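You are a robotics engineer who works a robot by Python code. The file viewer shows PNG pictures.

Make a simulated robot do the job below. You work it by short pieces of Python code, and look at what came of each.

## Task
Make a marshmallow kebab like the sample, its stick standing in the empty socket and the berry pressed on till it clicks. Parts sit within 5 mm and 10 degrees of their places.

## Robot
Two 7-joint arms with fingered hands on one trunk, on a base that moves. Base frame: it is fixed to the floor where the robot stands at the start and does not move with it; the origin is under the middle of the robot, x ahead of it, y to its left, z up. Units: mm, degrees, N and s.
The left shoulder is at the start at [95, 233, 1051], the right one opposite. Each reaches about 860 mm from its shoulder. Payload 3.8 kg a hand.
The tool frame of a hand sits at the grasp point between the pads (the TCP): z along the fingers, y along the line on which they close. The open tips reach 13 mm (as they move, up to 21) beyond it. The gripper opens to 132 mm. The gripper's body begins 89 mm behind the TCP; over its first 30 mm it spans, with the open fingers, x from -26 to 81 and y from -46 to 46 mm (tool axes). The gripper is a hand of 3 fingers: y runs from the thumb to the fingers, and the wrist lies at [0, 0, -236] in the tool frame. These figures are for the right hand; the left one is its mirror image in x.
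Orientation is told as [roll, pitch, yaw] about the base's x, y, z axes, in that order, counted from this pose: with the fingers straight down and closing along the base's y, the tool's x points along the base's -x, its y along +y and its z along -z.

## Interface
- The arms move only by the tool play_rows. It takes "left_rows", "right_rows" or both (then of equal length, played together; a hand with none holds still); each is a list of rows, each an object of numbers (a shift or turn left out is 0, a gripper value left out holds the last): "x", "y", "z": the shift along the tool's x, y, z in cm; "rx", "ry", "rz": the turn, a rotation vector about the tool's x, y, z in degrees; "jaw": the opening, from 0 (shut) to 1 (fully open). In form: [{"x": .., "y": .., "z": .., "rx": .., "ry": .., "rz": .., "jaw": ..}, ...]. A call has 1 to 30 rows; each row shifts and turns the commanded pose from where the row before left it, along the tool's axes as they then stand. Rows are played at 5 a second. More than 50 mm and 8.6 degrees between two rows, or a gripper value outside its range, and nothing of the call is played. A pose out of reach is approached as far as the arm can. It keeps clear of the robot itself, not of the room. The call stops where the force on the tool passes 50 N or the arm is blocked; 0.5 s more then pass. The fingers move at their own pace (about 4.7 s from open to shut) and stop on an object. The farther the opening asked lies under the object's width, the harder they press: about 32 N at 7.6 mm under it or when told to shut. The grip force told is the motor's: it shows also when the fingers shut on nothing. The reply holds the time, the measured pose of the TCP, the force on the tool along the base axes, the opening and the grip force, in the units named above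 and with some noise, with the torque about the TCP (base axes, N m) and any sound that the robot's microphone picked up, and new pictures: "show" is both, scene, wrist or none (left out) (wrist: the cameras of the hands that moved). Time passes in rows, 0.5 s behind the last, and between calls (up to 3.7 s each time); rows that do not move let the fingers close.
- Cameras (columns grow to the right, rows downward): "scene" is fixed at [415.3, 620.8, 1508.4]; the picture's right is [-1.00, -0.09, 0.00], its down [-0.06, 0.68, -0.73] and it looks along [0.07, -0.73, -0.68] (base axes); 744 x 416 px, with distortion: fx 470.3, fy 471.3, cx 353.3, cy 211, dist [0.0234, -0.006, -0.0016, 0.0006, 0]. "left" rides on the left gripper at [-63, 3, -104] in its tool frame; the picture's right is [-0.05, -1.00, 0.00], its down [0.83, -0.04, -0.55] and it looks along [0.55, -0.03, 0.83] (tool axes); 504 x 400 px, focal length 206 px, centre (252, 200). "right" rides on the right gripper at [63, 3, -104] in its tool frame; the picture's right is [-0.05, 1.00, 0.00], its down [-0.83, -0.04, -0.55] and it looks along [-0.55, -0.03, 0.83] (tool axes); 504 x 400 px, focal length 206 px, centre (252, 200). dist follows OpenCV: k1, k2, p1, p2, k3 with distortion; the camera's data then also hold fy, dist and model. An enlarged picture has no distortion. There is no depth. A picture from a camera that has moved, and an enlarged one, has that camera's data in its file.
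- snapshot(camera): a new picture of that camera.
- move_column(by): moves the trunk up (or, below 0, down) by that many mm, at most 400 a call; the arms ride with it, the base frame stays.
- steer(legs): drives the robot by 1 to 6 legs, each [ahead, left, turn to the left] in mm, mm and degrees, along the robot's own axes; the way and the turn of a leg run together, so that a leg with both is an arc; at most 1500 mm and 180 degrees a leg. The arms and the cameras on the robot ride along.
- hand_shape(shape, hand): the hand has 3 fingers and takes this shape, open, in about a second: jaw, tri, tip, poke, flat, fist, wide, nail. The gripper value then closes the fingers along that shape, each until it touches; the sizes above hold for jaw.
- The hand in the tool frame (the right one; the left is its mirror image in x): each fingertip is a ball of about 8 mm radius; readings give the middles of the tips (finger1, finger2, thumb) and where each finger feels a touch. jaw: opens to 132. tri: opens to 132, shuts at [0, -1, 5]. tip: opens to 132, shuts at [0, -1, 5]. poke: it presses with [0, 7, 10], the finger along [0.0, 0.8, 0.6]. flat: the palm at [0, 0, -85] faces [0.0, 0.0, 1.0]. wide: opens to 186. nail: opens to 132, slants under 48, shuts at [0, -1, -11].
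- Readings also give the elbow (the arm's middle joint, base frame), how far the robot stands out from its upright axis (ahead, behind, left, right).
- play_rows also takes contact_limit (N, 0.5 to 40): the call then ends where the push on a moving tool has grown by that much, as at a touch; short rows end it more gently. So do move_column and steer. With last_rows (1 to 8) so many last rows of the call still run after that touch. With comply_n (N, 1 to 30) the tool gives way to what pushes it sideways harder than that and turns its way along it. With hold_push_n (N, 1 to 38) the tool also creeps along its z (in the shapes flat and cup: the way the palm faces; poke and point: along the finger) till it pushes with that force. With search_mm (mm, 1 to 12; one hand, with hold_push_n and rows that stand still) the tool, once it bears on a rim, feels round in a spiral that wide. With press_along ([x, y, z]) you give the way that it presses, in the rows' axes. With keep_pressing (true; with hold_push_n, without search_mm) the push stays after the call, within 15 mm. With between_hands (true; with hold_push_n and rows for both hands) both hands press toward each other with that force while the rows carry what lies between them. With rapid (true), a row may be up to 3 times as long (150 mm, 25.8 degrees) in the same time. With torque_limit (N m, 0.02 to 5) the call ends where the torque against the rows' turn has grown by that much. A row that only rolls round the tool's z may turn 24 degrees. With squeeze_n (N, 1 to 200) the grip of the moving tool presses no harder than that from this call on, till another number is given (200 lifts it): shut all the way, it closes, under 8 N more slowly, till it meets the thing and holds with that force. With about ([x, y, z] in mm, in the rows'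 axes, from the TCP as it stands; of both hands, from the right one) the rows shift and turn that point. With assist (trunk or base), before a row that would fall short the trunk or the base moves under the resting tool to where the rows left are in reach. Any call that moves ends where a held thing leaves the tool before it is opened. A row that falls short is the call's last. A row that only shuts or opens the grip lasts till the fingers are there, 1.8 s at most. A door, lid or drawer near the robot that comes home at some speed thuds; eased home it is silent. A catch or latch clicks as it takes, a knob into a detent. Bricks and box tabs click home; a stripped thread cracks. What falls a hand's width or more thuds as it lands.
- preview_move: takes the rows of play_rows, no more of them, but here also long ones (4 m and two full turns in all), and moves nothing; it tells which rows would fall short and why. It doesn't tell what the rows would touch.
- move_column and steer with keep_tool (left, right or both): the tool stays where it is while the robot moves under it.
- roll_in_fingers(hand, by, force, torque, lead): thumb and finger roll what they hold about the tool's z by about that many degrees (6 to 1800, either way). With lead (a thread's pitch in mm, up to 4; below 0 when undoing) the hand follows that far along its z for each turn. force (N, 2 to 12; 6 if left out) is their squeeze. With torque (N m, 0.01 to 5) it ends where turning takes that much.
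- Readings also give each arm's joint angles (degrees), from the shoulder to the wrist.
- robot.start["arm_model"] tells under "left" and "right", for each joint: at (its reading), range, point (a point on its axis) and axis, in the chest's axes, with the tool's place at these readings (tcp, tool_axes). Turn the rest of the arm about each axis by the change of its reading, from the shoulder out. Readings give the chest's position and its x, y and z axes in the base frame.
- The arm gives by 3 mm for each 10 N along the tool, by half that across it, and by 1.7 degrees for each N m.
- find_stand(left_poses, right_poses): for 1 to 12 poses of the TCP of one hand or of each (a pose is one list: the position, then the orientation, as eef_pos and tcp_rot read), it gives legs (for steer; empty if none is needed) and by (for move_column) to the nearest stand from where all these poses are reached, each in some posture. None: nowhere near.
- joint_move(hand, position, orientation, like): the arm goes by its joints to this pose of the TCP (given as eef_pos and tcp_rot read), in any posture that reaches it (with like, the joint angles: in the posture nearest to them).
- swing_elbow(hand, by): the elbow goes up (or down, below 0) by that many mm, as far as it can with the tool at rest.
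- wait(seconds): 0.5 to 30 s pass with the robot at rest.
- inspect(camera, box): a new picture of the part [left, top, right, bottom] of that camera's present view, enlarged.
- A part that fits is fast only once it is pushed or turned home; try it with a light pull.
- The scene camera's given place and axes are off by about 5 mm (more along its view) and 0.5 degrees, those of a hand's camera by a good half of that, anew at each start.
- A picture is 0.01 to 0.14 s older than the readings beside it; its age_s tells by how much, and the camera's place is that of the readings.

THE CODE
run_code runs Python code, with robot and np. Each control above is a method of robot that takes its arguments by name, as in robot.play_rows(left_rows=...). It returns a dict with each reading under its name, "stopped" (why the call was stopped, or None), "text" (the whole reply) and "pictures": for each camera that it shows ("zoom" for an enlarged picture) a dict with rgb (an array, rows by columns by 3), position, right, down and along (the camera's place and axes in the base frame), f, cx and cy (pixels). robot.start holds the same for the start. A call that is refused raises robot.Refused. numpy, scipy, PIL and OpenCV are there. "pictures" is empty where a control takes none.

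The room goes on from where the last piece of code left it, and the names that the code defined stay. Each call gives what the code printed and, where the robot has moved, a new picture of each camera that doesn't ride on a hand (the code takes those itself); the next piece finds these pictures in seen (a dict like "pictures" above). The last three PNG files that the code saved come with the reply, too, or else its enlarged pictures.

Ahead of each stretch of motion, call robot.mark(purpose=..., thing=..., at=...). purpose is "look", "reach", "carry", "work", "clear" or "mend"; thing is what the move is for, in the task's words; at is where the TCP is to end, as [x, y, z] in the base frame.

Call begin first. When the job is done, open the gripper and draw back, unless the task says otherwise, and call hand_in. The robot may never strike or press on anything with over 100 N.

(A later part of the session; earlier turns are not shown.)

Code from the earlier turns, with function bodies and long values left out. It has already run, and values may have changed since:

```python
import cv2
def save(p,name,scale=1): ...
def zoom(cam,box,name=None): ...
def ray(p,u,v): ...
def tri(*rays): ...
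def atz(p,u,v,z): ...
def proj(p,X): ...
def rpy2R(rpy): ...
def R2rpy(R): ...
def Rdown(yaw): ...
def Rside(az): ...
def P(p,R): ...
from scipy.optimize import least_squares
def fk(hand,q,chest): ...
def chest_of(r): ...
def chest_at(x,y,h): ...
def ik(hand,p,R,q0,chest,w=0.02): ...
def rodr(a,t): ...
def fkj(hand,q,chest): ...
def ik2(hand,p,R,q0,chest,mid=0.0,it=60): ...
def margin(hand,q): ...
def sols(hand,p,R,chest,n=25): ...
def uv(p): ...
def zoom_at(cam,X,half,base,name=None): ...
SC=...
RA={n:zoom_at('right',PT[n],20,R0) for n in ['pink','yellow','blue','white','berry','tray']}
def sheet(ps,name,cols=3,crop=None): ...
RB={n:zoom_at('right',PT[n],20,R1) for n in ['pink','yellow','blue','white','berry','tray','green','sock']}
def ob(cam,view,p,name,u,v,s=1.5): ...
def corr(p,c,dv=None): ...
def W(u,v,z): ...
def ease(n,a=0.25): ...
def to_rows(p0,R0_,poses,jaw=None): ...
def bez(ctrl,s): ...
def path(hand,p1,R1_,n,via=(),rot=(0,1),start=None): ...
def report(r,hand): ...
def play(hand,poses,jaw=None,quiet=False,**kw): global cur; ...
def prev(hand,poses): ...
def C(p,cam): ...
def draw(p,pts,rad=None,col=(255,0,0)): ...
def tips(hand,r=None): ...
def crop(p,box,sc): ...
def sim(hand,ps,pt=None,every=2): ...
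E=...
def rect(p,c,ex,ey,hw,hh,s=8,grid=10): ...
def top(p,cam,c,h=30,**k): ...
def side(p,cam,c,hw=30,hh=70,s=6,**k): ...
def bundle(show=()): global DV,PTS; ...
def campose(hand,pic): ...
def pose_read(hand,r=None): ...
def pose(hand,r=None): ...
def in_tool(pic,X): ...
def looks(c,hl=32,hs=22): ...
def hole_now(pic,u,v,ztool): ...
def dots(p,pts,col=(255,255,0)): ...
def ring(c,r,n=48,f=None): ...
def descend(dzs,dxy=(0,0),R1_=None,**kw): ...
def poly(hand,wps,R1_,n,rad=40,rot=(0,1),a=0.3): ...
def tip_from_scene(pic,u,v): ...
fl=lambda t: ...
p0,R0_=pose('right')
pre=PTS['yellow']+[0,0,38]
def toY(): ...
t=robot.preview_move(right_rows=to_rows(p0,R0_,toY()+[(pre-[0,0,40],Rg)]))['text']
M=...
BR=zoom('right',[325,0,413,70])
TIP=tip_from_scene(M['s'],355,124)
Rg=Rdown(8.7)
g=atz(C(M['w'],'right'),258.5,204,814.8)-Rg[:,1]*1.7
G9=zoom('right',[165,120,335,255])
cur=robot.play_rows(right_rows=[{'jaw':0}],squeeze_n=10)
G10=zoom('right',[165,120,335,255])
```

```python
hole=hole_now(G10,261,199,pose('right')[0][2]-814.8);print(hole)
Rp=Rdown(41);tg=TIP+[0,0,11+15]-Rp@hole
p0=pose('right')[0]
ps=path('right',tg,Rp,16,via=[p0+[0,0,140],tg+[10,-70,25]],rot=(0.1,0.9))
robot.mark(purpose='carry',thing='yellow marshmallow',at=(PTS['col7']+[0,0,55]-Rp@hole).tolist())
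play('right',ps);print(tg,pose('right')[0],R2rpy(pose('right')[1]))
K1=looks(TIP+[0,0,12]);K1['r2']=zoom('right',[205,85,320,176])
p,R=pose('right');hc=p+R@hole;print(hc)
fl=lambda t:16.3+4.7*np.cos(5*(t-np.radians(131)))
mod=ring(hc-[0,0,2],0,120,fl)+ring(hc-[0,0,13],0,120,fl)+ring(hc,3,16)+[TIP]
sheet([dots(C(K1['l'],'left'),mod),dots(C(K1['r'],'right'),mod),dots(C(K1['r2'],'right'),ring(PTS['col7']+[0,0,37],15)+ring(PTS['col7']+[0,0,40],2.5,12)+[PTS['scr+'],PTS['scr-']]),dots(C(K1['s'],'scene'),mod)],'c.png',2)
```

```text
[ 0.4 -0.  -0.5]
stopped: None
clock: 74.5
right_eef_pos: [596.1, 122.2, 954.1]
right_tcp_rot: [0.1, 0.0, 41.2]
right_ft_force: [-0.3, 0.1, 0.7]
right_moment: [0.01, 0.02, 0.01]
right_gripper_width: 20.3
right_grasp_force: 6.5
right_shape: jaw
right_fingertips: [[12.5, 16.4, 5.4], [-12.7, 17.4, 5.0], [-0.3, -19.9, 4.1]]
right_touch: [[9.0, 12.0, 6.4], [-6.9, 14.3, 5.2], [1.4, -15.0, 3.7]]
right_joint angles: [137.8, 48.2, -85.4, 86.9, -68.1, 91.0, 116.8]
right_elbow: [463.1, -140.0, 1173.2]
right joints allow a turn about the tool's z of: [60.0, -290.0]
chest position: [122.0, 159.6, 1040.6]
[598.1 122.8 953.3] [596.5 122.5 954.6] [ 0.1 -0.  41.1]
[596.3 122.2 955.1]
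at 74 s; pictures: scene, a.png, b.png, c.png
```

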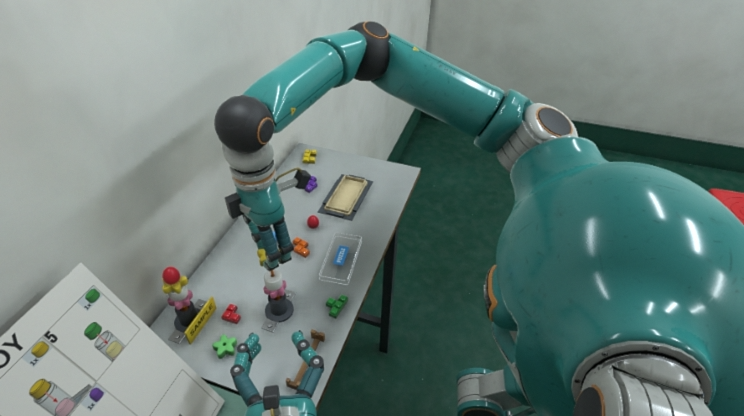

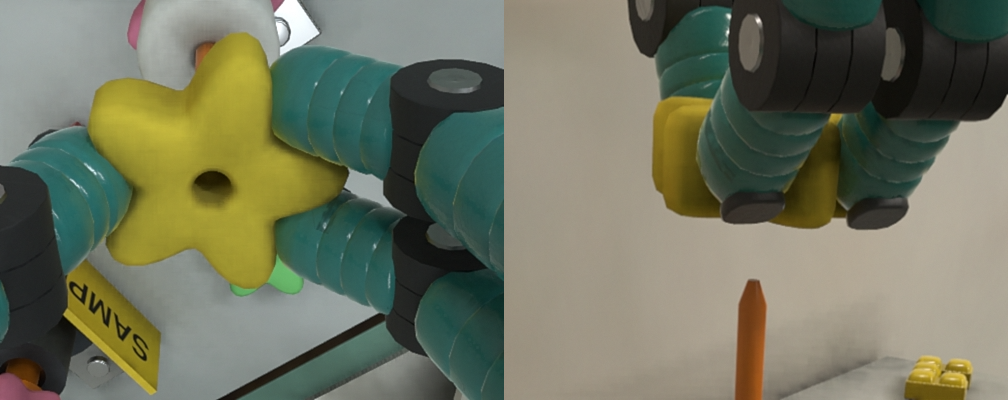

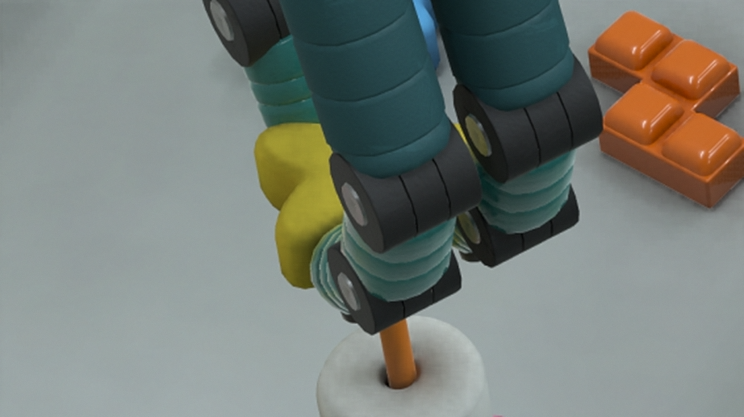

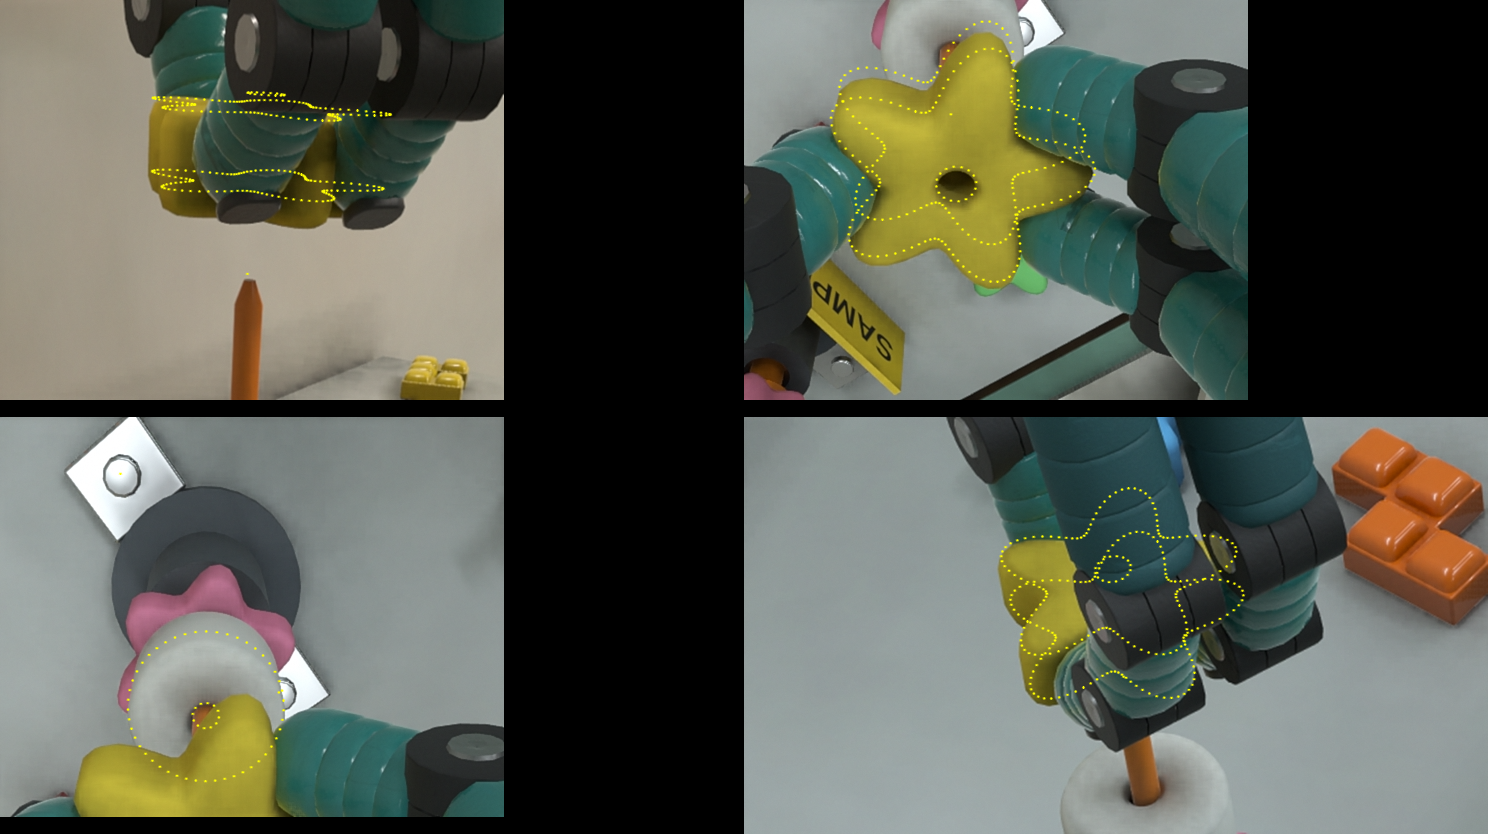

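```python
G11=zoom('right',[165,120,335,255])
def ymask(p):
    a=cv2.GaussianBlur(np.asarray(p['rgb']).astype(np.float32),(0,0),1);return ((a[...,0]>1.7*a[...,2])&(a[...,1]>0.75*a[...,0])&(a[...,1]<1.1*a[...,0])&(a[...,0]>35)).astype(np.uint8)
def outline(p,m,col):
    q=dict(p);im=np.ascontiguousarray(np.asarray(p['rgb']).astype(np.uint8)).copy();cs,_=cv2.findContours(m,cv2.RETR_LIST,cv2.CHAIN_APPROX_NONE);cv2.drawContours(im,cs,-1,col,1);q['rgb']=im;return q
save(outline(G11,ymask(G10),(255,0,0)),'a.png',2)
pq,Rq=campose('right',G10);hq=pq+Rq@hole;fl0=lambda t:16.3+4.7*np.cos(5*(t-np.radians(98.6)))
save(dots(C(G10,'right'),ring(hq-[0,0,2],0,120,fl0)+ring(hq-[0,0,13],0,120,fl0)),'b.png',2)
Lp=robot.snapshot(camera='left')['pictures']['left'];KL=zoom_at('left',TIP+[0,0,16],24,C(Lp,'left'))
save(side(KL,'left',TIP+[0,0,20],30,25,14),'c.png')
```

```text
at 74 s; pictures: a.png, b.png, c.png
```

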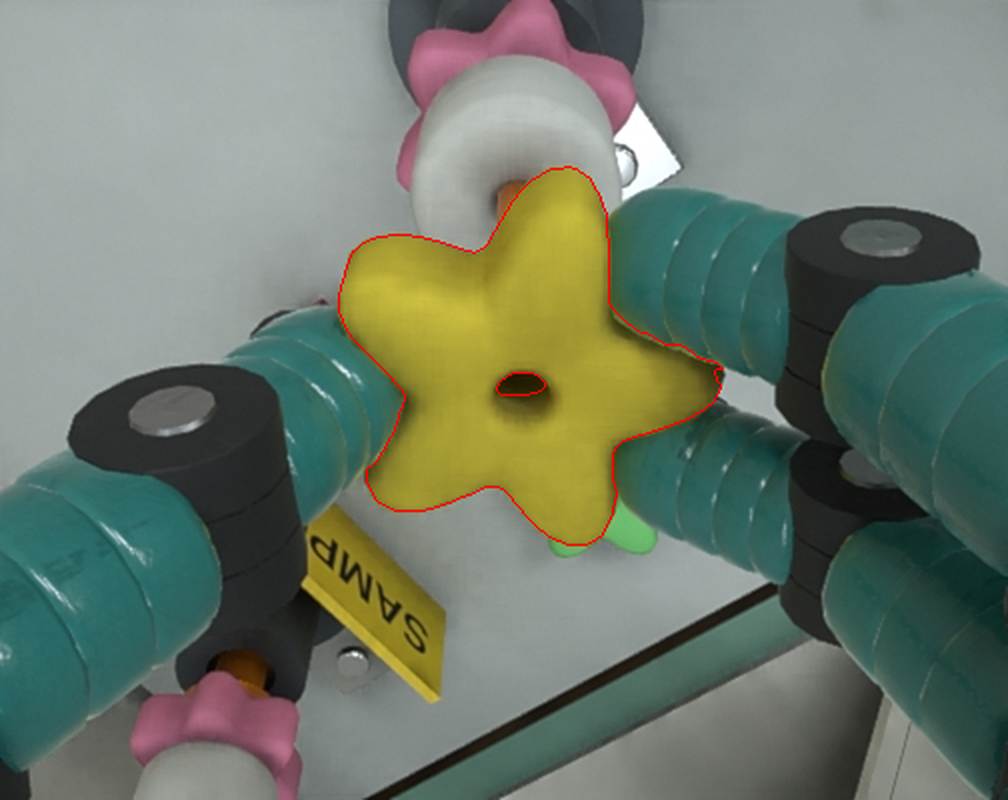

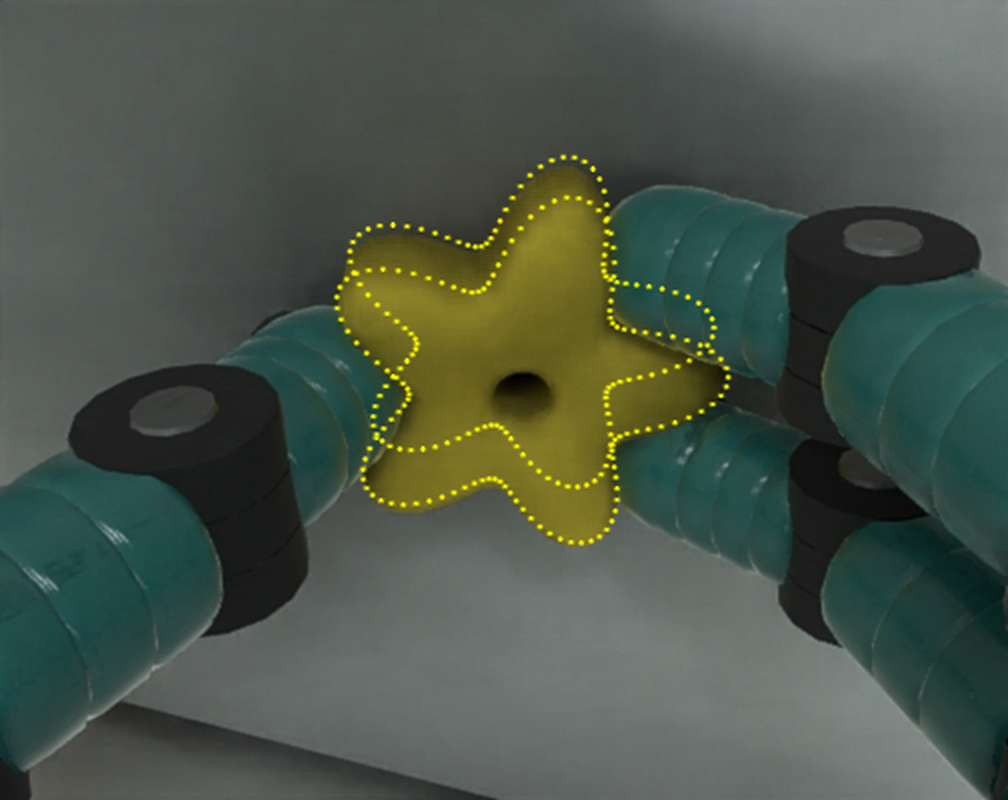

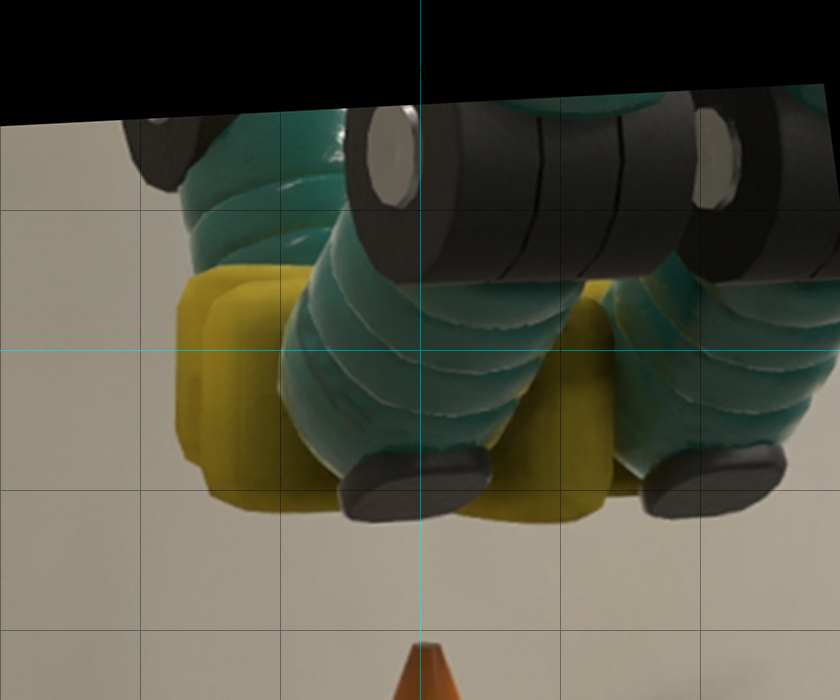

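```python
dz=[3.5,3.5,3,2.5,2.5,3]+[5]*3+[3.5,2.5,1.3,0.8];print(sum(dz))
descend(dz,(1.1,0.1),None,contact_limit=3.5)
p,R=pose('right');print('bottom',p+R@hole-[0,0,15],R2rpy(R))
K2=looks(PTS['col7']+[0,0,45])
save(BR,'c.png',2)
```

```text
41.1
stopped: None
clock: 77.4
right_eef_pos: [596.2, 121.7, 914.4]
right_tcp_rot: [0.1, -0.1, 41.2]
right_ft_force: [0.5, 0.5, 0.3]
right_moment: [-0.01, -0.01, 0.0]
right_gripper_width: 20.6
right_grasp_force: 7.1
right_shape: jaw
right_fingertips: [[12.5, 16.4, 5.4], [-12.2, 18.2, 4.9], [-0.3, -19.9, 4.1]]
right_touch: [[8.4, 12.2, 5.8], [-6.4, 15.2, 4.9], [1.1, -14.5, 4.3]]
right_joint angles: [135.5, 48.3, -88.2, 89.9, -70.0, 86.2, 118.0]
right_elbow: [466.0, -146.2, 1161.4]
right joints allow a turn about the tool's z of: [80.0, -290.0]
chest position: [122.1, 159.6, 1039.9]
bottom [596.3 122.2 899.2] [ 0.1 -0.1 41.2]
at 77 s; pictures: scene, a.png, b.png, c.png
```

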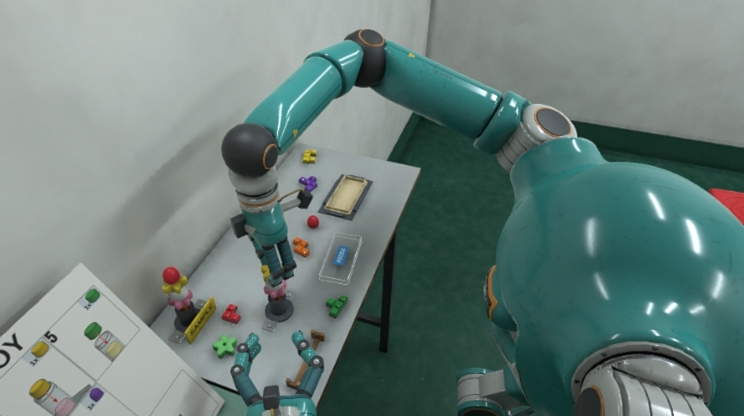

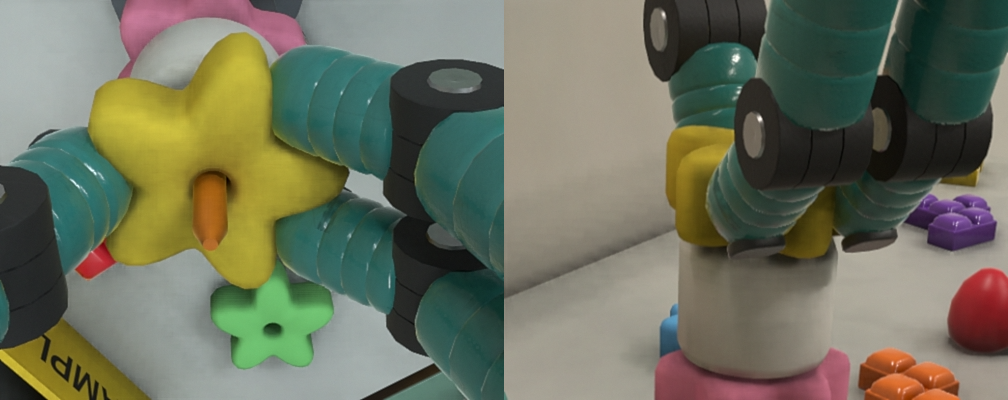

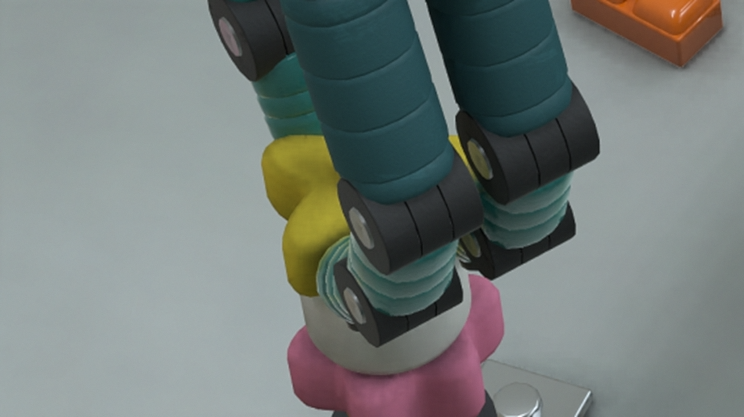

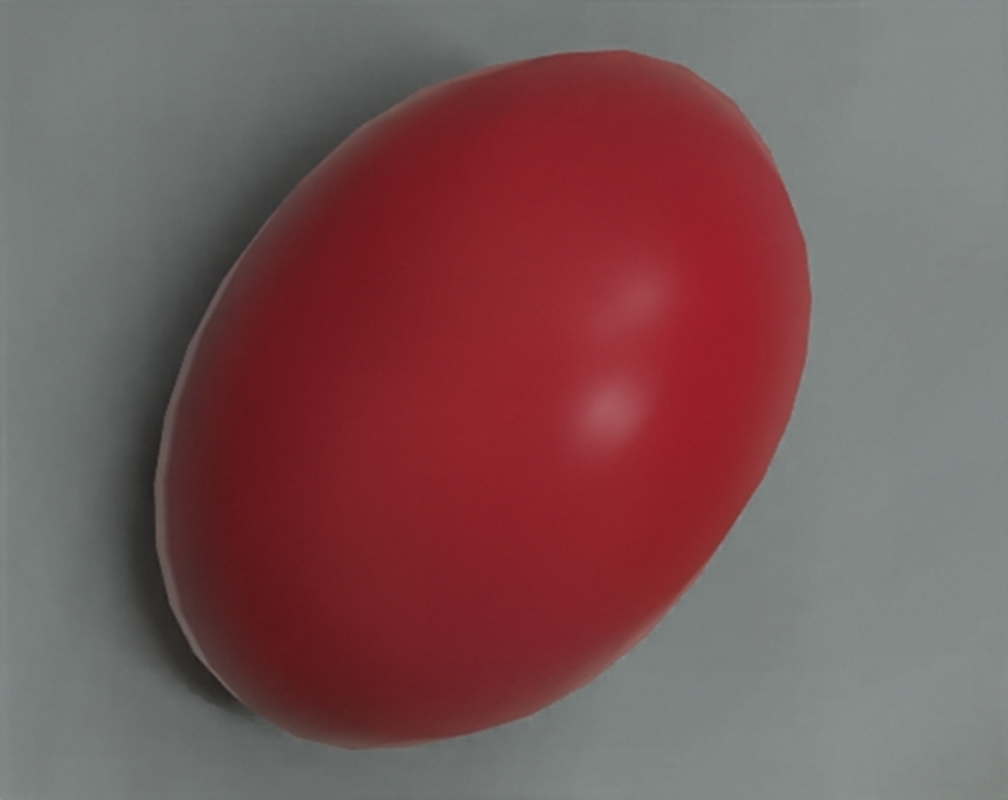

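```python
from scipy.spatial import ConvexHull
def rmask(p):
    a=cv2.GaussianBlur(np.asarray(p['rgb']).astype(np.float32),(0,0),1);return ((a[...,0]>1.7*a[...,1])&(a[...,2]>0.8*a[...,1])&(a[...,0]>35)).astype(np.uint8)
def rcontour(p,X):
    m=rmask(p);cs,_=cv2.findContours(m,cv2.RETR_EXTERNAL,cv2.CHAIN_APPROX_NONE);uv_=proj(p,X)
    c=max(cs,key=lambda c:cv2.pointPolygonTest(c,(float(uv_[0]),float(uv_[1])),True));return c[:,0,:].astype(float)+.5
PROF=np.array([[0,9],[2.3,12],[8.5,13.2],[16.5,12],[24,8],[27.8,3.3],[28.5,0.1]])
def bpts(c,prof,Rb=np.eye(3)):
    t=np.linspace(0,2*np.pi,48,endpoint=False);return np.vstack([np.c_[r*np.cos(t),r*np.sin(t),h+0*t] for h,r in prof])@Rb.T+c
def sil_res(p,cont,X):
    d=X-p['position'];a=d@p['along'];q=np.c_[p['cx']+p['f']*(d@p['right'])/a,p['cy']+p['f']*(d@p['down'])/a];eq=ConvexHull(q).equations
    return (cont@eq[:,:2].T+eq[:,2]).max(1)*a.mean()/p['f']
bundle(['tip7','white','yellow'])
B0=np.array([568.5,-101.5,799.7])
SB=zoom_at('scene',B0+[0,0,14],14,C(SC,'scene'))
views=[C(SB,'scene'),C(RA['berry'],'right'),C(RB['berry'],'right'),C(E['berry'],'left'),C(BR,'right')]
conts=[rcontour(p,B0+[0,0,13]) for p in views];conts=[c[::max(1,len(c)//60)] for c in conts]
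def f(x):
    prof=PROF+x[3:].reshape(-1,2);X=bpts(x[:3],prof);return np.r_[np.concatenate([sil_res(p,c,X) for p,c in zip(views,conts)]),x[3:]*.5,(x[2]-799.7)*2]
s=least_squares(f,np.r_[B0,np.zeros(14)],diff_step=None,loss='soft_l1',f_scale=.5);BERRY=s.x[:3];PROF2=PROF+s.x[3:].reshape(-1,2);print(BERRY,PROF2.T,np.sqrt((s.fun**2).mean()))
sheet([dots(p,bpts(BERRY,PROF2)) for p in [views[0],views[2],views[3],views[4]]],'a.png',2)
```

```text
scene [3.74, 2.03, -2.21, 0.64, -0.1, 0.64] [1.2, 1.54, 1.23, 0.1, 0.07, 0.08]
left [1.61, 0.37, -1.83, 0.2, 0.06, -0.02] [0.57, 0.44, 0.39, 0.1, 0.08, 0.08]
right [-0.66, 1.42, -2.45, -0.25, -0.14, 0.19] [0.53, 0.58, 0.58, 0.07, 0.08, 0.08]
tip7 [597.8 122.5 927.8] [0.5 0.4 0.4]
white [ 399.2 -297.7  823.3] [0.5 0.5 0.8]
yellow [ 650.2 -155.9  814.6] [0.6 0.5 0.8]
rms 0.47 []
[ 569.4 -102.5  799.5] [[-0.9  4.4  8.5 15.4 22.  26.7 27.8]
 [ 7.1 11.3 12.7 12.6 10.   2.9  0. ]] 0.48303568209231174
at 77 s; pictures: a.png
```

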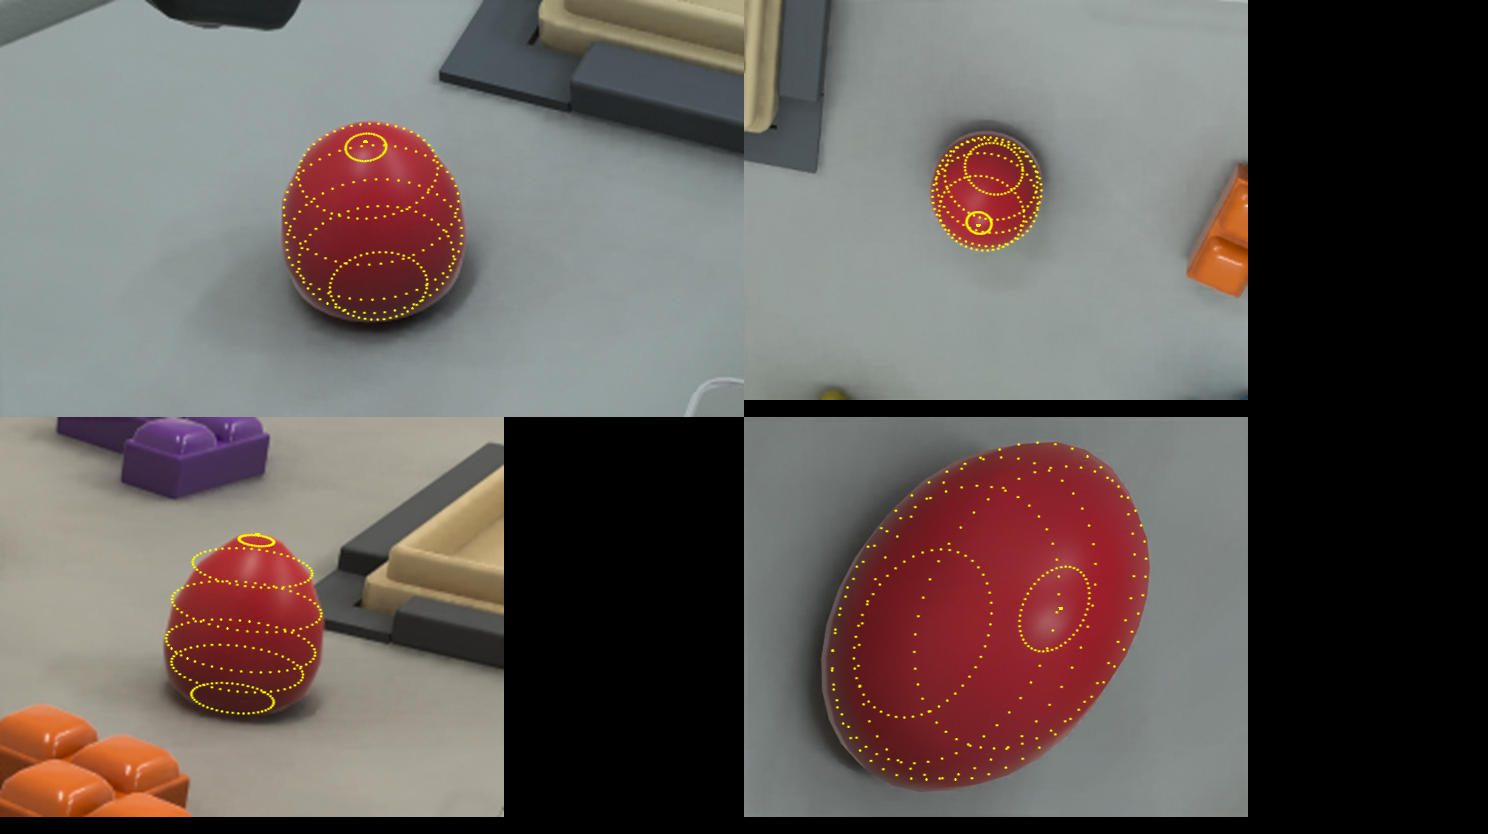

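```python
p0,R0_=pose('right')
pre=BERRY+[0,0,58];Rg=Rdown(41)
def toB(): return poly('right',[p0+[0,0,58],pre+[0,0,45],pre],Rg,14,rad=[(25,70),(90,43)])
t=robot.preview_move(right_rows=to_rows(p0,R0_,toB()+[(pre-[0,0,40],Rg)]))['text'];print(t)
if 'every row' in t:
    robot.mark(purpose='clear',thing='yellow marshmallow',at=(p0+[0,0,40]).tolist())
    cur=robot.play_rows(right_rows=[{'jaw':46/132}]);print(cur['stopped'],cur['right_gripper_width'],cur['clock'])
    robot.mark(purpose='reach',thing='berry',at=(BERRY+[0,0,17]).tolist())
    play('right',toB())
    R16=robot.snapshot(camera='right')['pictures']['right'];save(R16,'a.png',2)
    Lp=robot.snapshot(camera='left')['pictures']['left']
    M=dict(w=zoom_at('right',BERRY+[0,0,13],35,C(R16,'right')),l=zoom_at('left',TIP-[0,0,35],55,C(Lp,'left')),s=zoom_at('scene',TIP-[0,0,15],20,C(SC,'scene')))
    sheet(list(M.values())+[dots(C(M['w'],'right'),bpts(BERRY,PROF))],'b.png',2)
```

```text
every row is in reach
right fingertips at the last pose, as now bent (base frame): [[551.0, -99.0, 811.0], [567.0, -82.0, 812.0], [583.0, -118.0, 813.0]]
None 46.9 78.7
stopped: None
clock: 81.8
right_eef_pos: [571.1, -104.0, 858.8]
right_tcp_rot: [0.1, 0.0, 41.2]
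right_ft_force: [0.1, -0.4, 0.0]
right_moment: [0.0, 0.02, 0.03]
right_gripper_width: 46.3
right_grasp_force: 0.1
right_shape: jaw
right_fingertips: [[12.2, 31.8, 4.7], [-11.5, 31.2, 5.2], [0.2, -32.1, 3.7]]
right_joint angles: [124.1, 83.5, -90.1, 109.8, -76.9, 82.0, 100.6]
right_elbow: [364.5, -321.1, 1128.6]
right joints allow a turn about the tool's z of: [70.0, -270.0]
chest position: [122.1, 159.6, 1040.2]
at 82 s; pictures: scene, a.png, b.png
```

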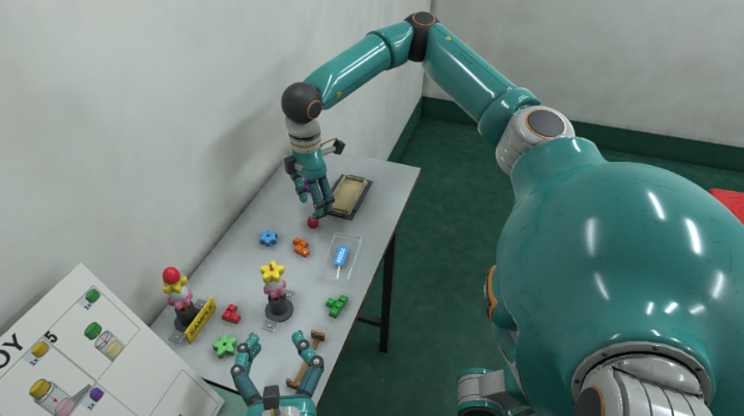

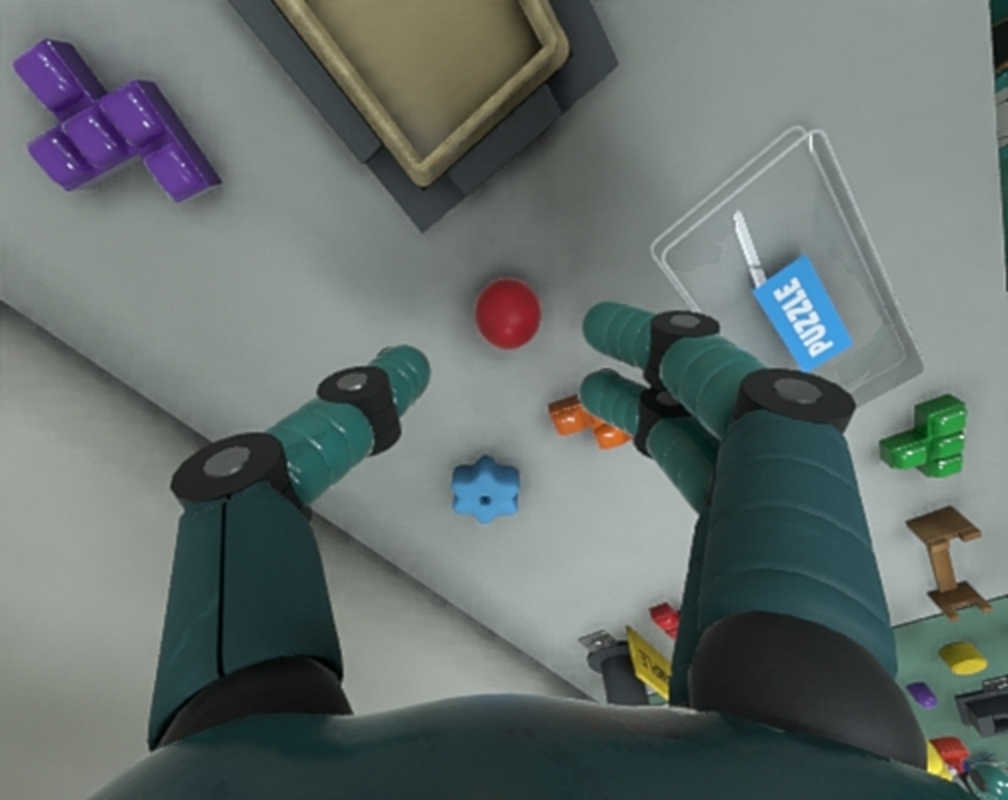

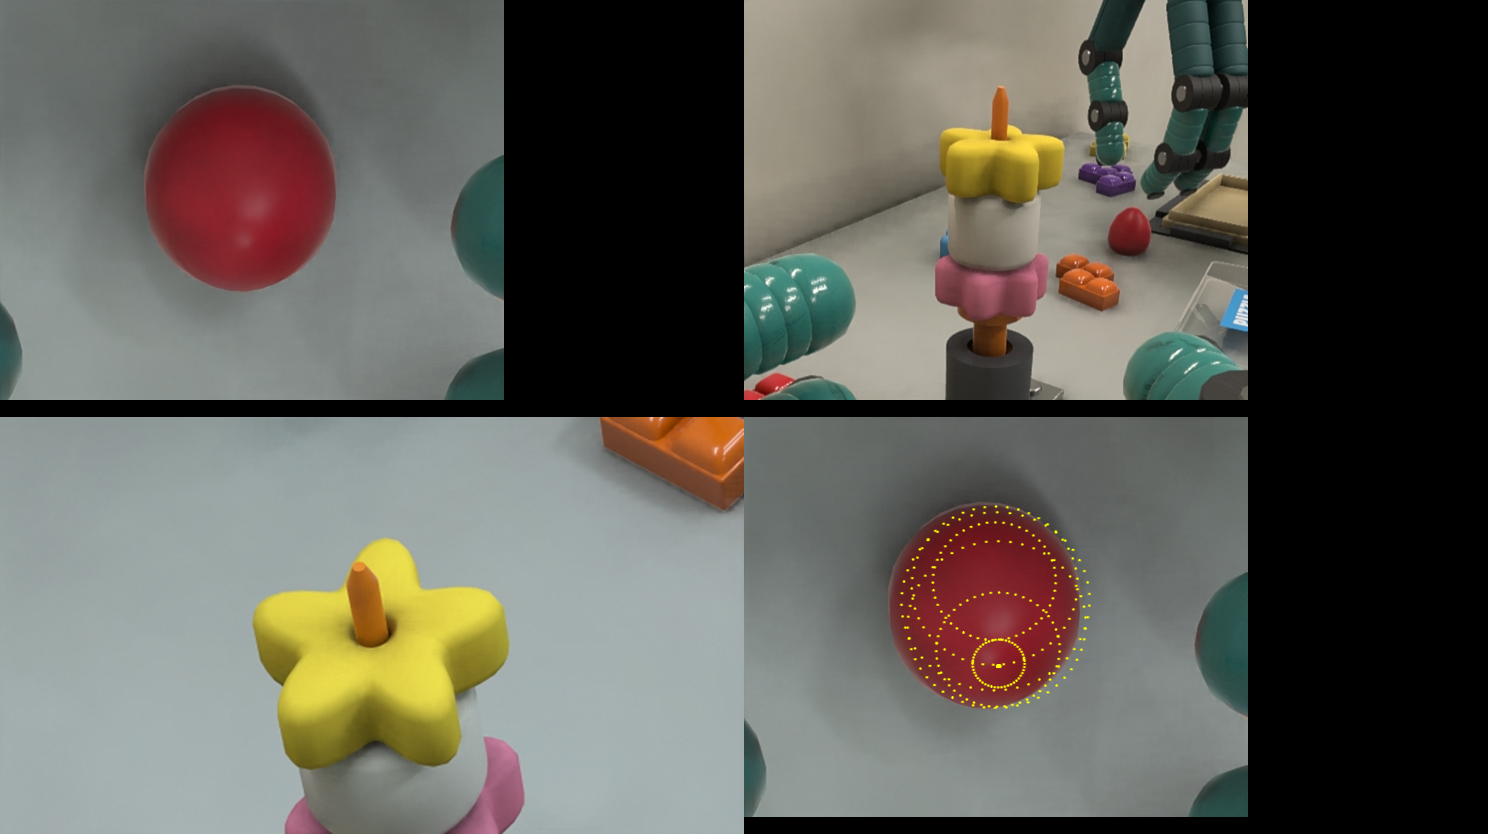

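```python
TIP=tip_from_scene(M['s'],359,150);print('tip now',TIP);M3=M
BERRY=BERRY-Rg[:,1]*1.5+Rg[:,0]*0.1
g=BERRY-Rg[:,1]*1.7;g[2]=816.0
play('right',path('right',g,Rg,5,via=[g+[0,0,22]]))
print(g,pose('right')[0],R2rpy(pose('right')[1]))
G9=zoom('right',[165,120,335,255]);save(dots(C(G9,'right'),bpts(BERRY,PROF)),'a.png',2)
```

```text
tip now [598.1 122.4 927.8]
stopped: None
clock: 83.2
right_eef_pos: [571.5, -103.1, 815.7]
right_tcp_rot: [-0.2, 0.3, 41.2]
right_ft_force: [-0.5, -0.4, 0.7]
right_moment: [0.01, -0.01, 0.03]
right_gripper_width: 46.3
right_grasp_force: 0.0
right_shape: jaw
right_fingertips: [[12.2, 31.8, 4.7], [-11.5, 31.2, 5.2], [0.2, -32.1, 3.7]]
right_joint angles: [121.1, 81.8, -93.5, 110.3, -80.7, 76.7, 101.8]
right_elbow: [373.7, -314.5, 1118.3]
right joints allow a turn about the tool's z of: [70.0, -270.0]
chest position: [122.7, 158.9, 1040.0]
[ 571.4 -105.   816. ] [ 571.6 -103.2  815.7] [-0.2  0.2 41.1]
at 83 s; pictures: scene, a.png
```

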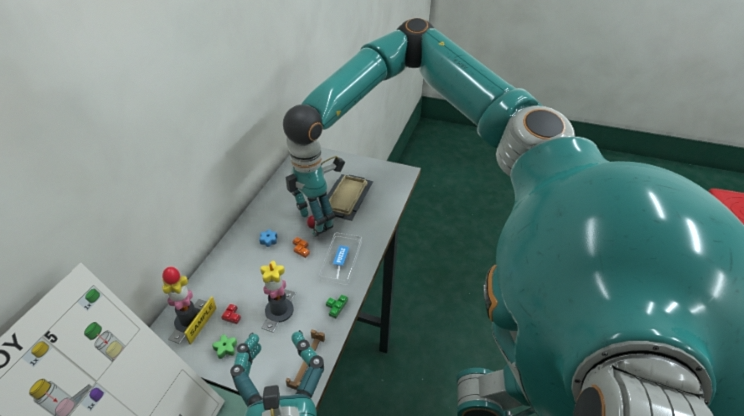

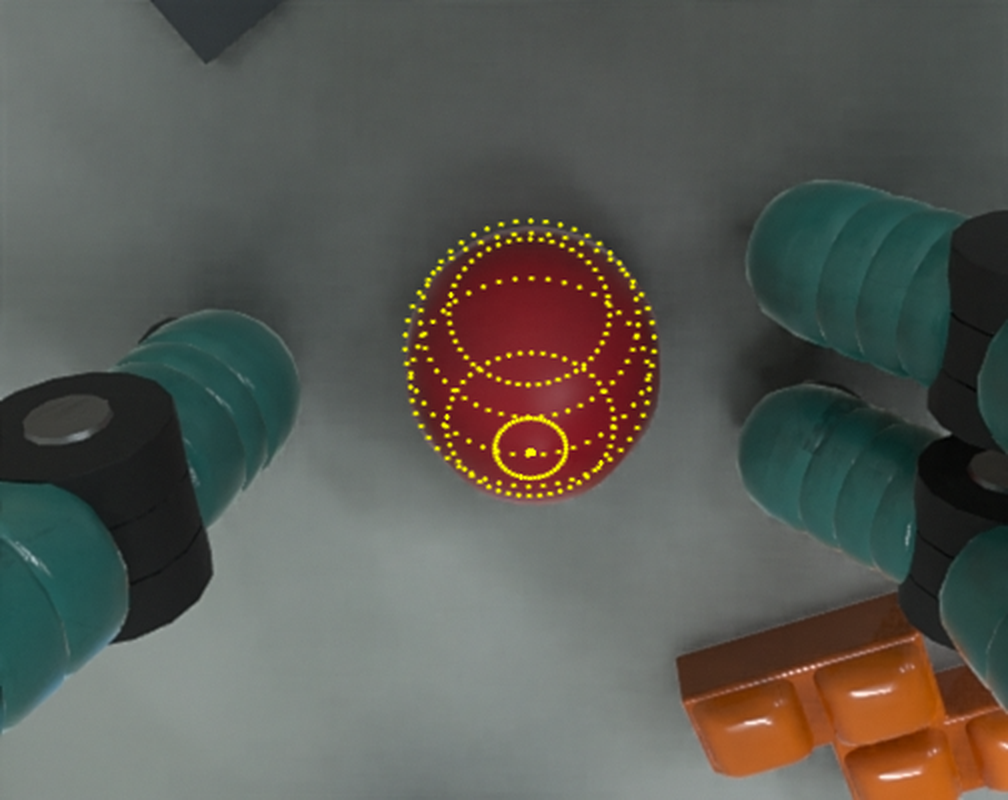

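```python
cur=robot.play_rows(right_rows=[{'jaw':0}],squeeze_n=22);report(cur,'right')
G10=zoom('right',[165,120,335,255])
def rmask(p):
    a=cv2.GaussianBlur(np.asarray(p['rgb']).astype(np.float32),(0,0),.8);return ((a[...,0]>1.22*a[...,1])&(a[...,2]>0.8*a[...,1])&(a[...,0]>25)).astype(np.uint8)
def berry_in_tool(pic,zb,x0=(0,1.5),near=None):
    p,R=campose('right',pic);q=C(pic,'right');c=rcontour(q,p+R@np.array([x0[0],x0[1],zb-14]))
    Rb=R@np.diag([1,-1,-1.])
    s=least_squares(lambda x:sil_res(q,c,bpts(p+R@np.array([x[0],x[1],zb]),PROF,Rb))-x[2],np.r_[x0,0.01],loss='cauchy',f_scale=.3)
    return np.array([s.x[0],s.x[1],zb]),s.x[2],np.median(np.abs(s.fun))
zbt=pose('right')[0][2]-799.7
print(berry_in_tool(G9,zbt),berry_in_tool(G10,zbt))
save(outline(G10,rmask(G9),(255,255,0)),'b.png',2)
```

```text
stopped: None
clock: 85.1
right_eef_pos: [571.4, -103.3, 815.8]
right_tcp_rot: [-0.2, 0.2, 41.2]
right_ft_force: [1.0, 0.1, 0.5]
right_mean force: [0.12, 0.01, 0.04]
right_moment: [0.01, 0.0, -0.02]
right_gripper_width: 20.1
right_grasp_force: 21.9
right_shape: jaw
right_fingertips: [[10.9, 18.8, 5.4], [-11.6, 17.6, 4.8], [0.1, -14.3, 3.1]]
right_touch: [[8.7, 15.8, 4.9], [-7.7, 14.2, 3.8], [0.2, -8.0, 3.2]]
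right_joint angles: [121.1, 81.9, -93.5, 110.3, -80.7, 76.6, 101.8]
right_elbow: [373.7, -314.5, 1118.3]
right joints allow a turn about the tool's z of: [70.0, -270.0]
chest position: [122.8, 158.9, 1039.9]
(array([ 0.4,  1. , 16.1]), np.float64(0.11215468180411596), np.float64(0.15654047396520995)) (array([-0.2,  4. , 16.1]), np.float64(0.0038677899121988307), np.float64(0.22077234290784345))
at 85 s; pictures: scene, b.png
```

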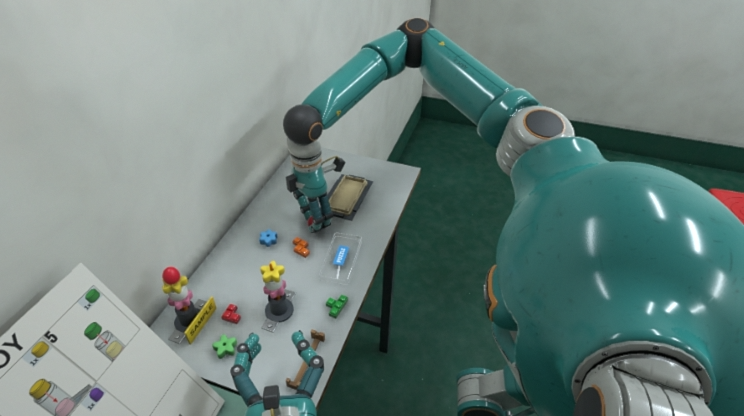

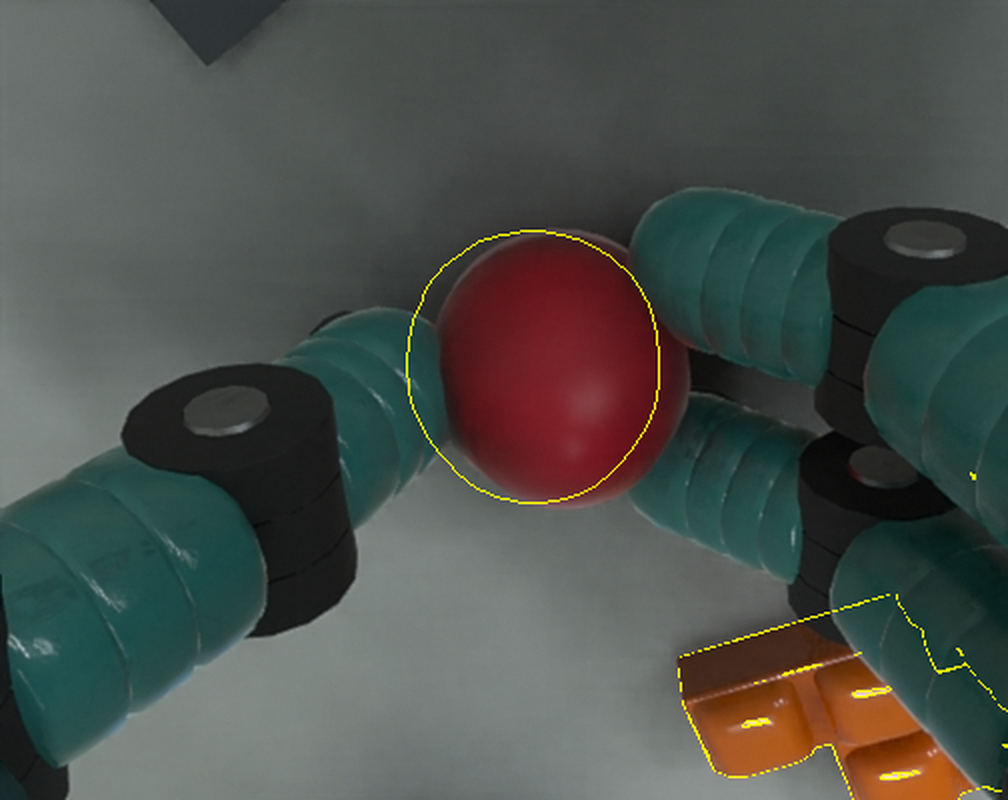

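```python
bt=np.array([-0.2,4.0,16.1])
Rp=Rdown(95);tg=TIP+[0,0,11]-Rp@bt
p0=pose('right')[0]
ps=path('right',tg,Rp,15,via=[p0+[0,0,135],tg+[-8,-60,22]],rot=(0.1,0.95))
t=robot.preview_move(right_rows=to_rows(*pose('right'),ps+[(tg-[0,0,35],Rp)]))['text'];print(t)
if 'every row' in t:
    robot.mark(purpose='carry',thing='berry',at=(tg-[0,0,20]).tolist())
    play('right',ps);print(tg,pose('right')[0],R2rpy(pose('right')[1]))
    K1=looks(TIP+[0,0,14],28,18);G11=zoom('right',[165,120,335,255]);print(berry_in_tool(G11,zbt,(0,4)))
    p,R=pose('right');bc=p+R@bt;print(bc)
    mod=list(bpts(bc,PROF))+[TIP]
    sheet([dots(C(K1['l'],'left'),mod),dots(C(K1['s'],'scene'),mod),side(K1['l'],'left',TIP+[0,0,15],30,30,9),outline(G11,rmask(G10),(255,255,0))],'c.png',2)
```

```text
every row is in reach
right fingertips at the last pose, as now bent (base frame): [[584.0, 109.0, 914.0], [583.0, 133.0, 914.0], [616.0, 123.0, 916.0]]
stopped: None
clock: 88.6
right_eef_pos: [601.2, 122.4, 954.1]
right_tcp_rot: [-0.1, 0.1, 94.4]
right_ft_force: [-0.9, 0.7, -0.2]
right_moment: [0.02, 0.04, 0.0]
right_gripper_width: 19.7
right_grasp_force: 22.1
right_shape: jaw
right_fingertips: [[10.9, 18.8, 5.4], [-11.6, 17.6, 4.8], [0.1, -15.0, 2.4]]
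right_touch: [[7.7, 15.7, 4.9], [-7.8, 13.6, 4.8], [0.0, -8.8, 3.2]]
right_joint angles: [136.3, 47.6, -82.9, 85.7, -69.8, 92.9, 63.3]
right_elbow: [461.5, -143.1, 1166.9]
right joints allow a turn about the tool's z of: [130.0, -230.0]
chest position: [121.5, 159.8, 1039.5]
[602.1 122.5 954.9] [601.6 122.7 954.4] [-0.1  0.1 94.5]
(array([-0.1,  3.7, 16.1]), np.float64(0.06962533722358596), np.float64(0.20359466368831522))
[597.6 122.5 938.2]
at 89 s; pictures: scene, a.png, b.png, c.png
```

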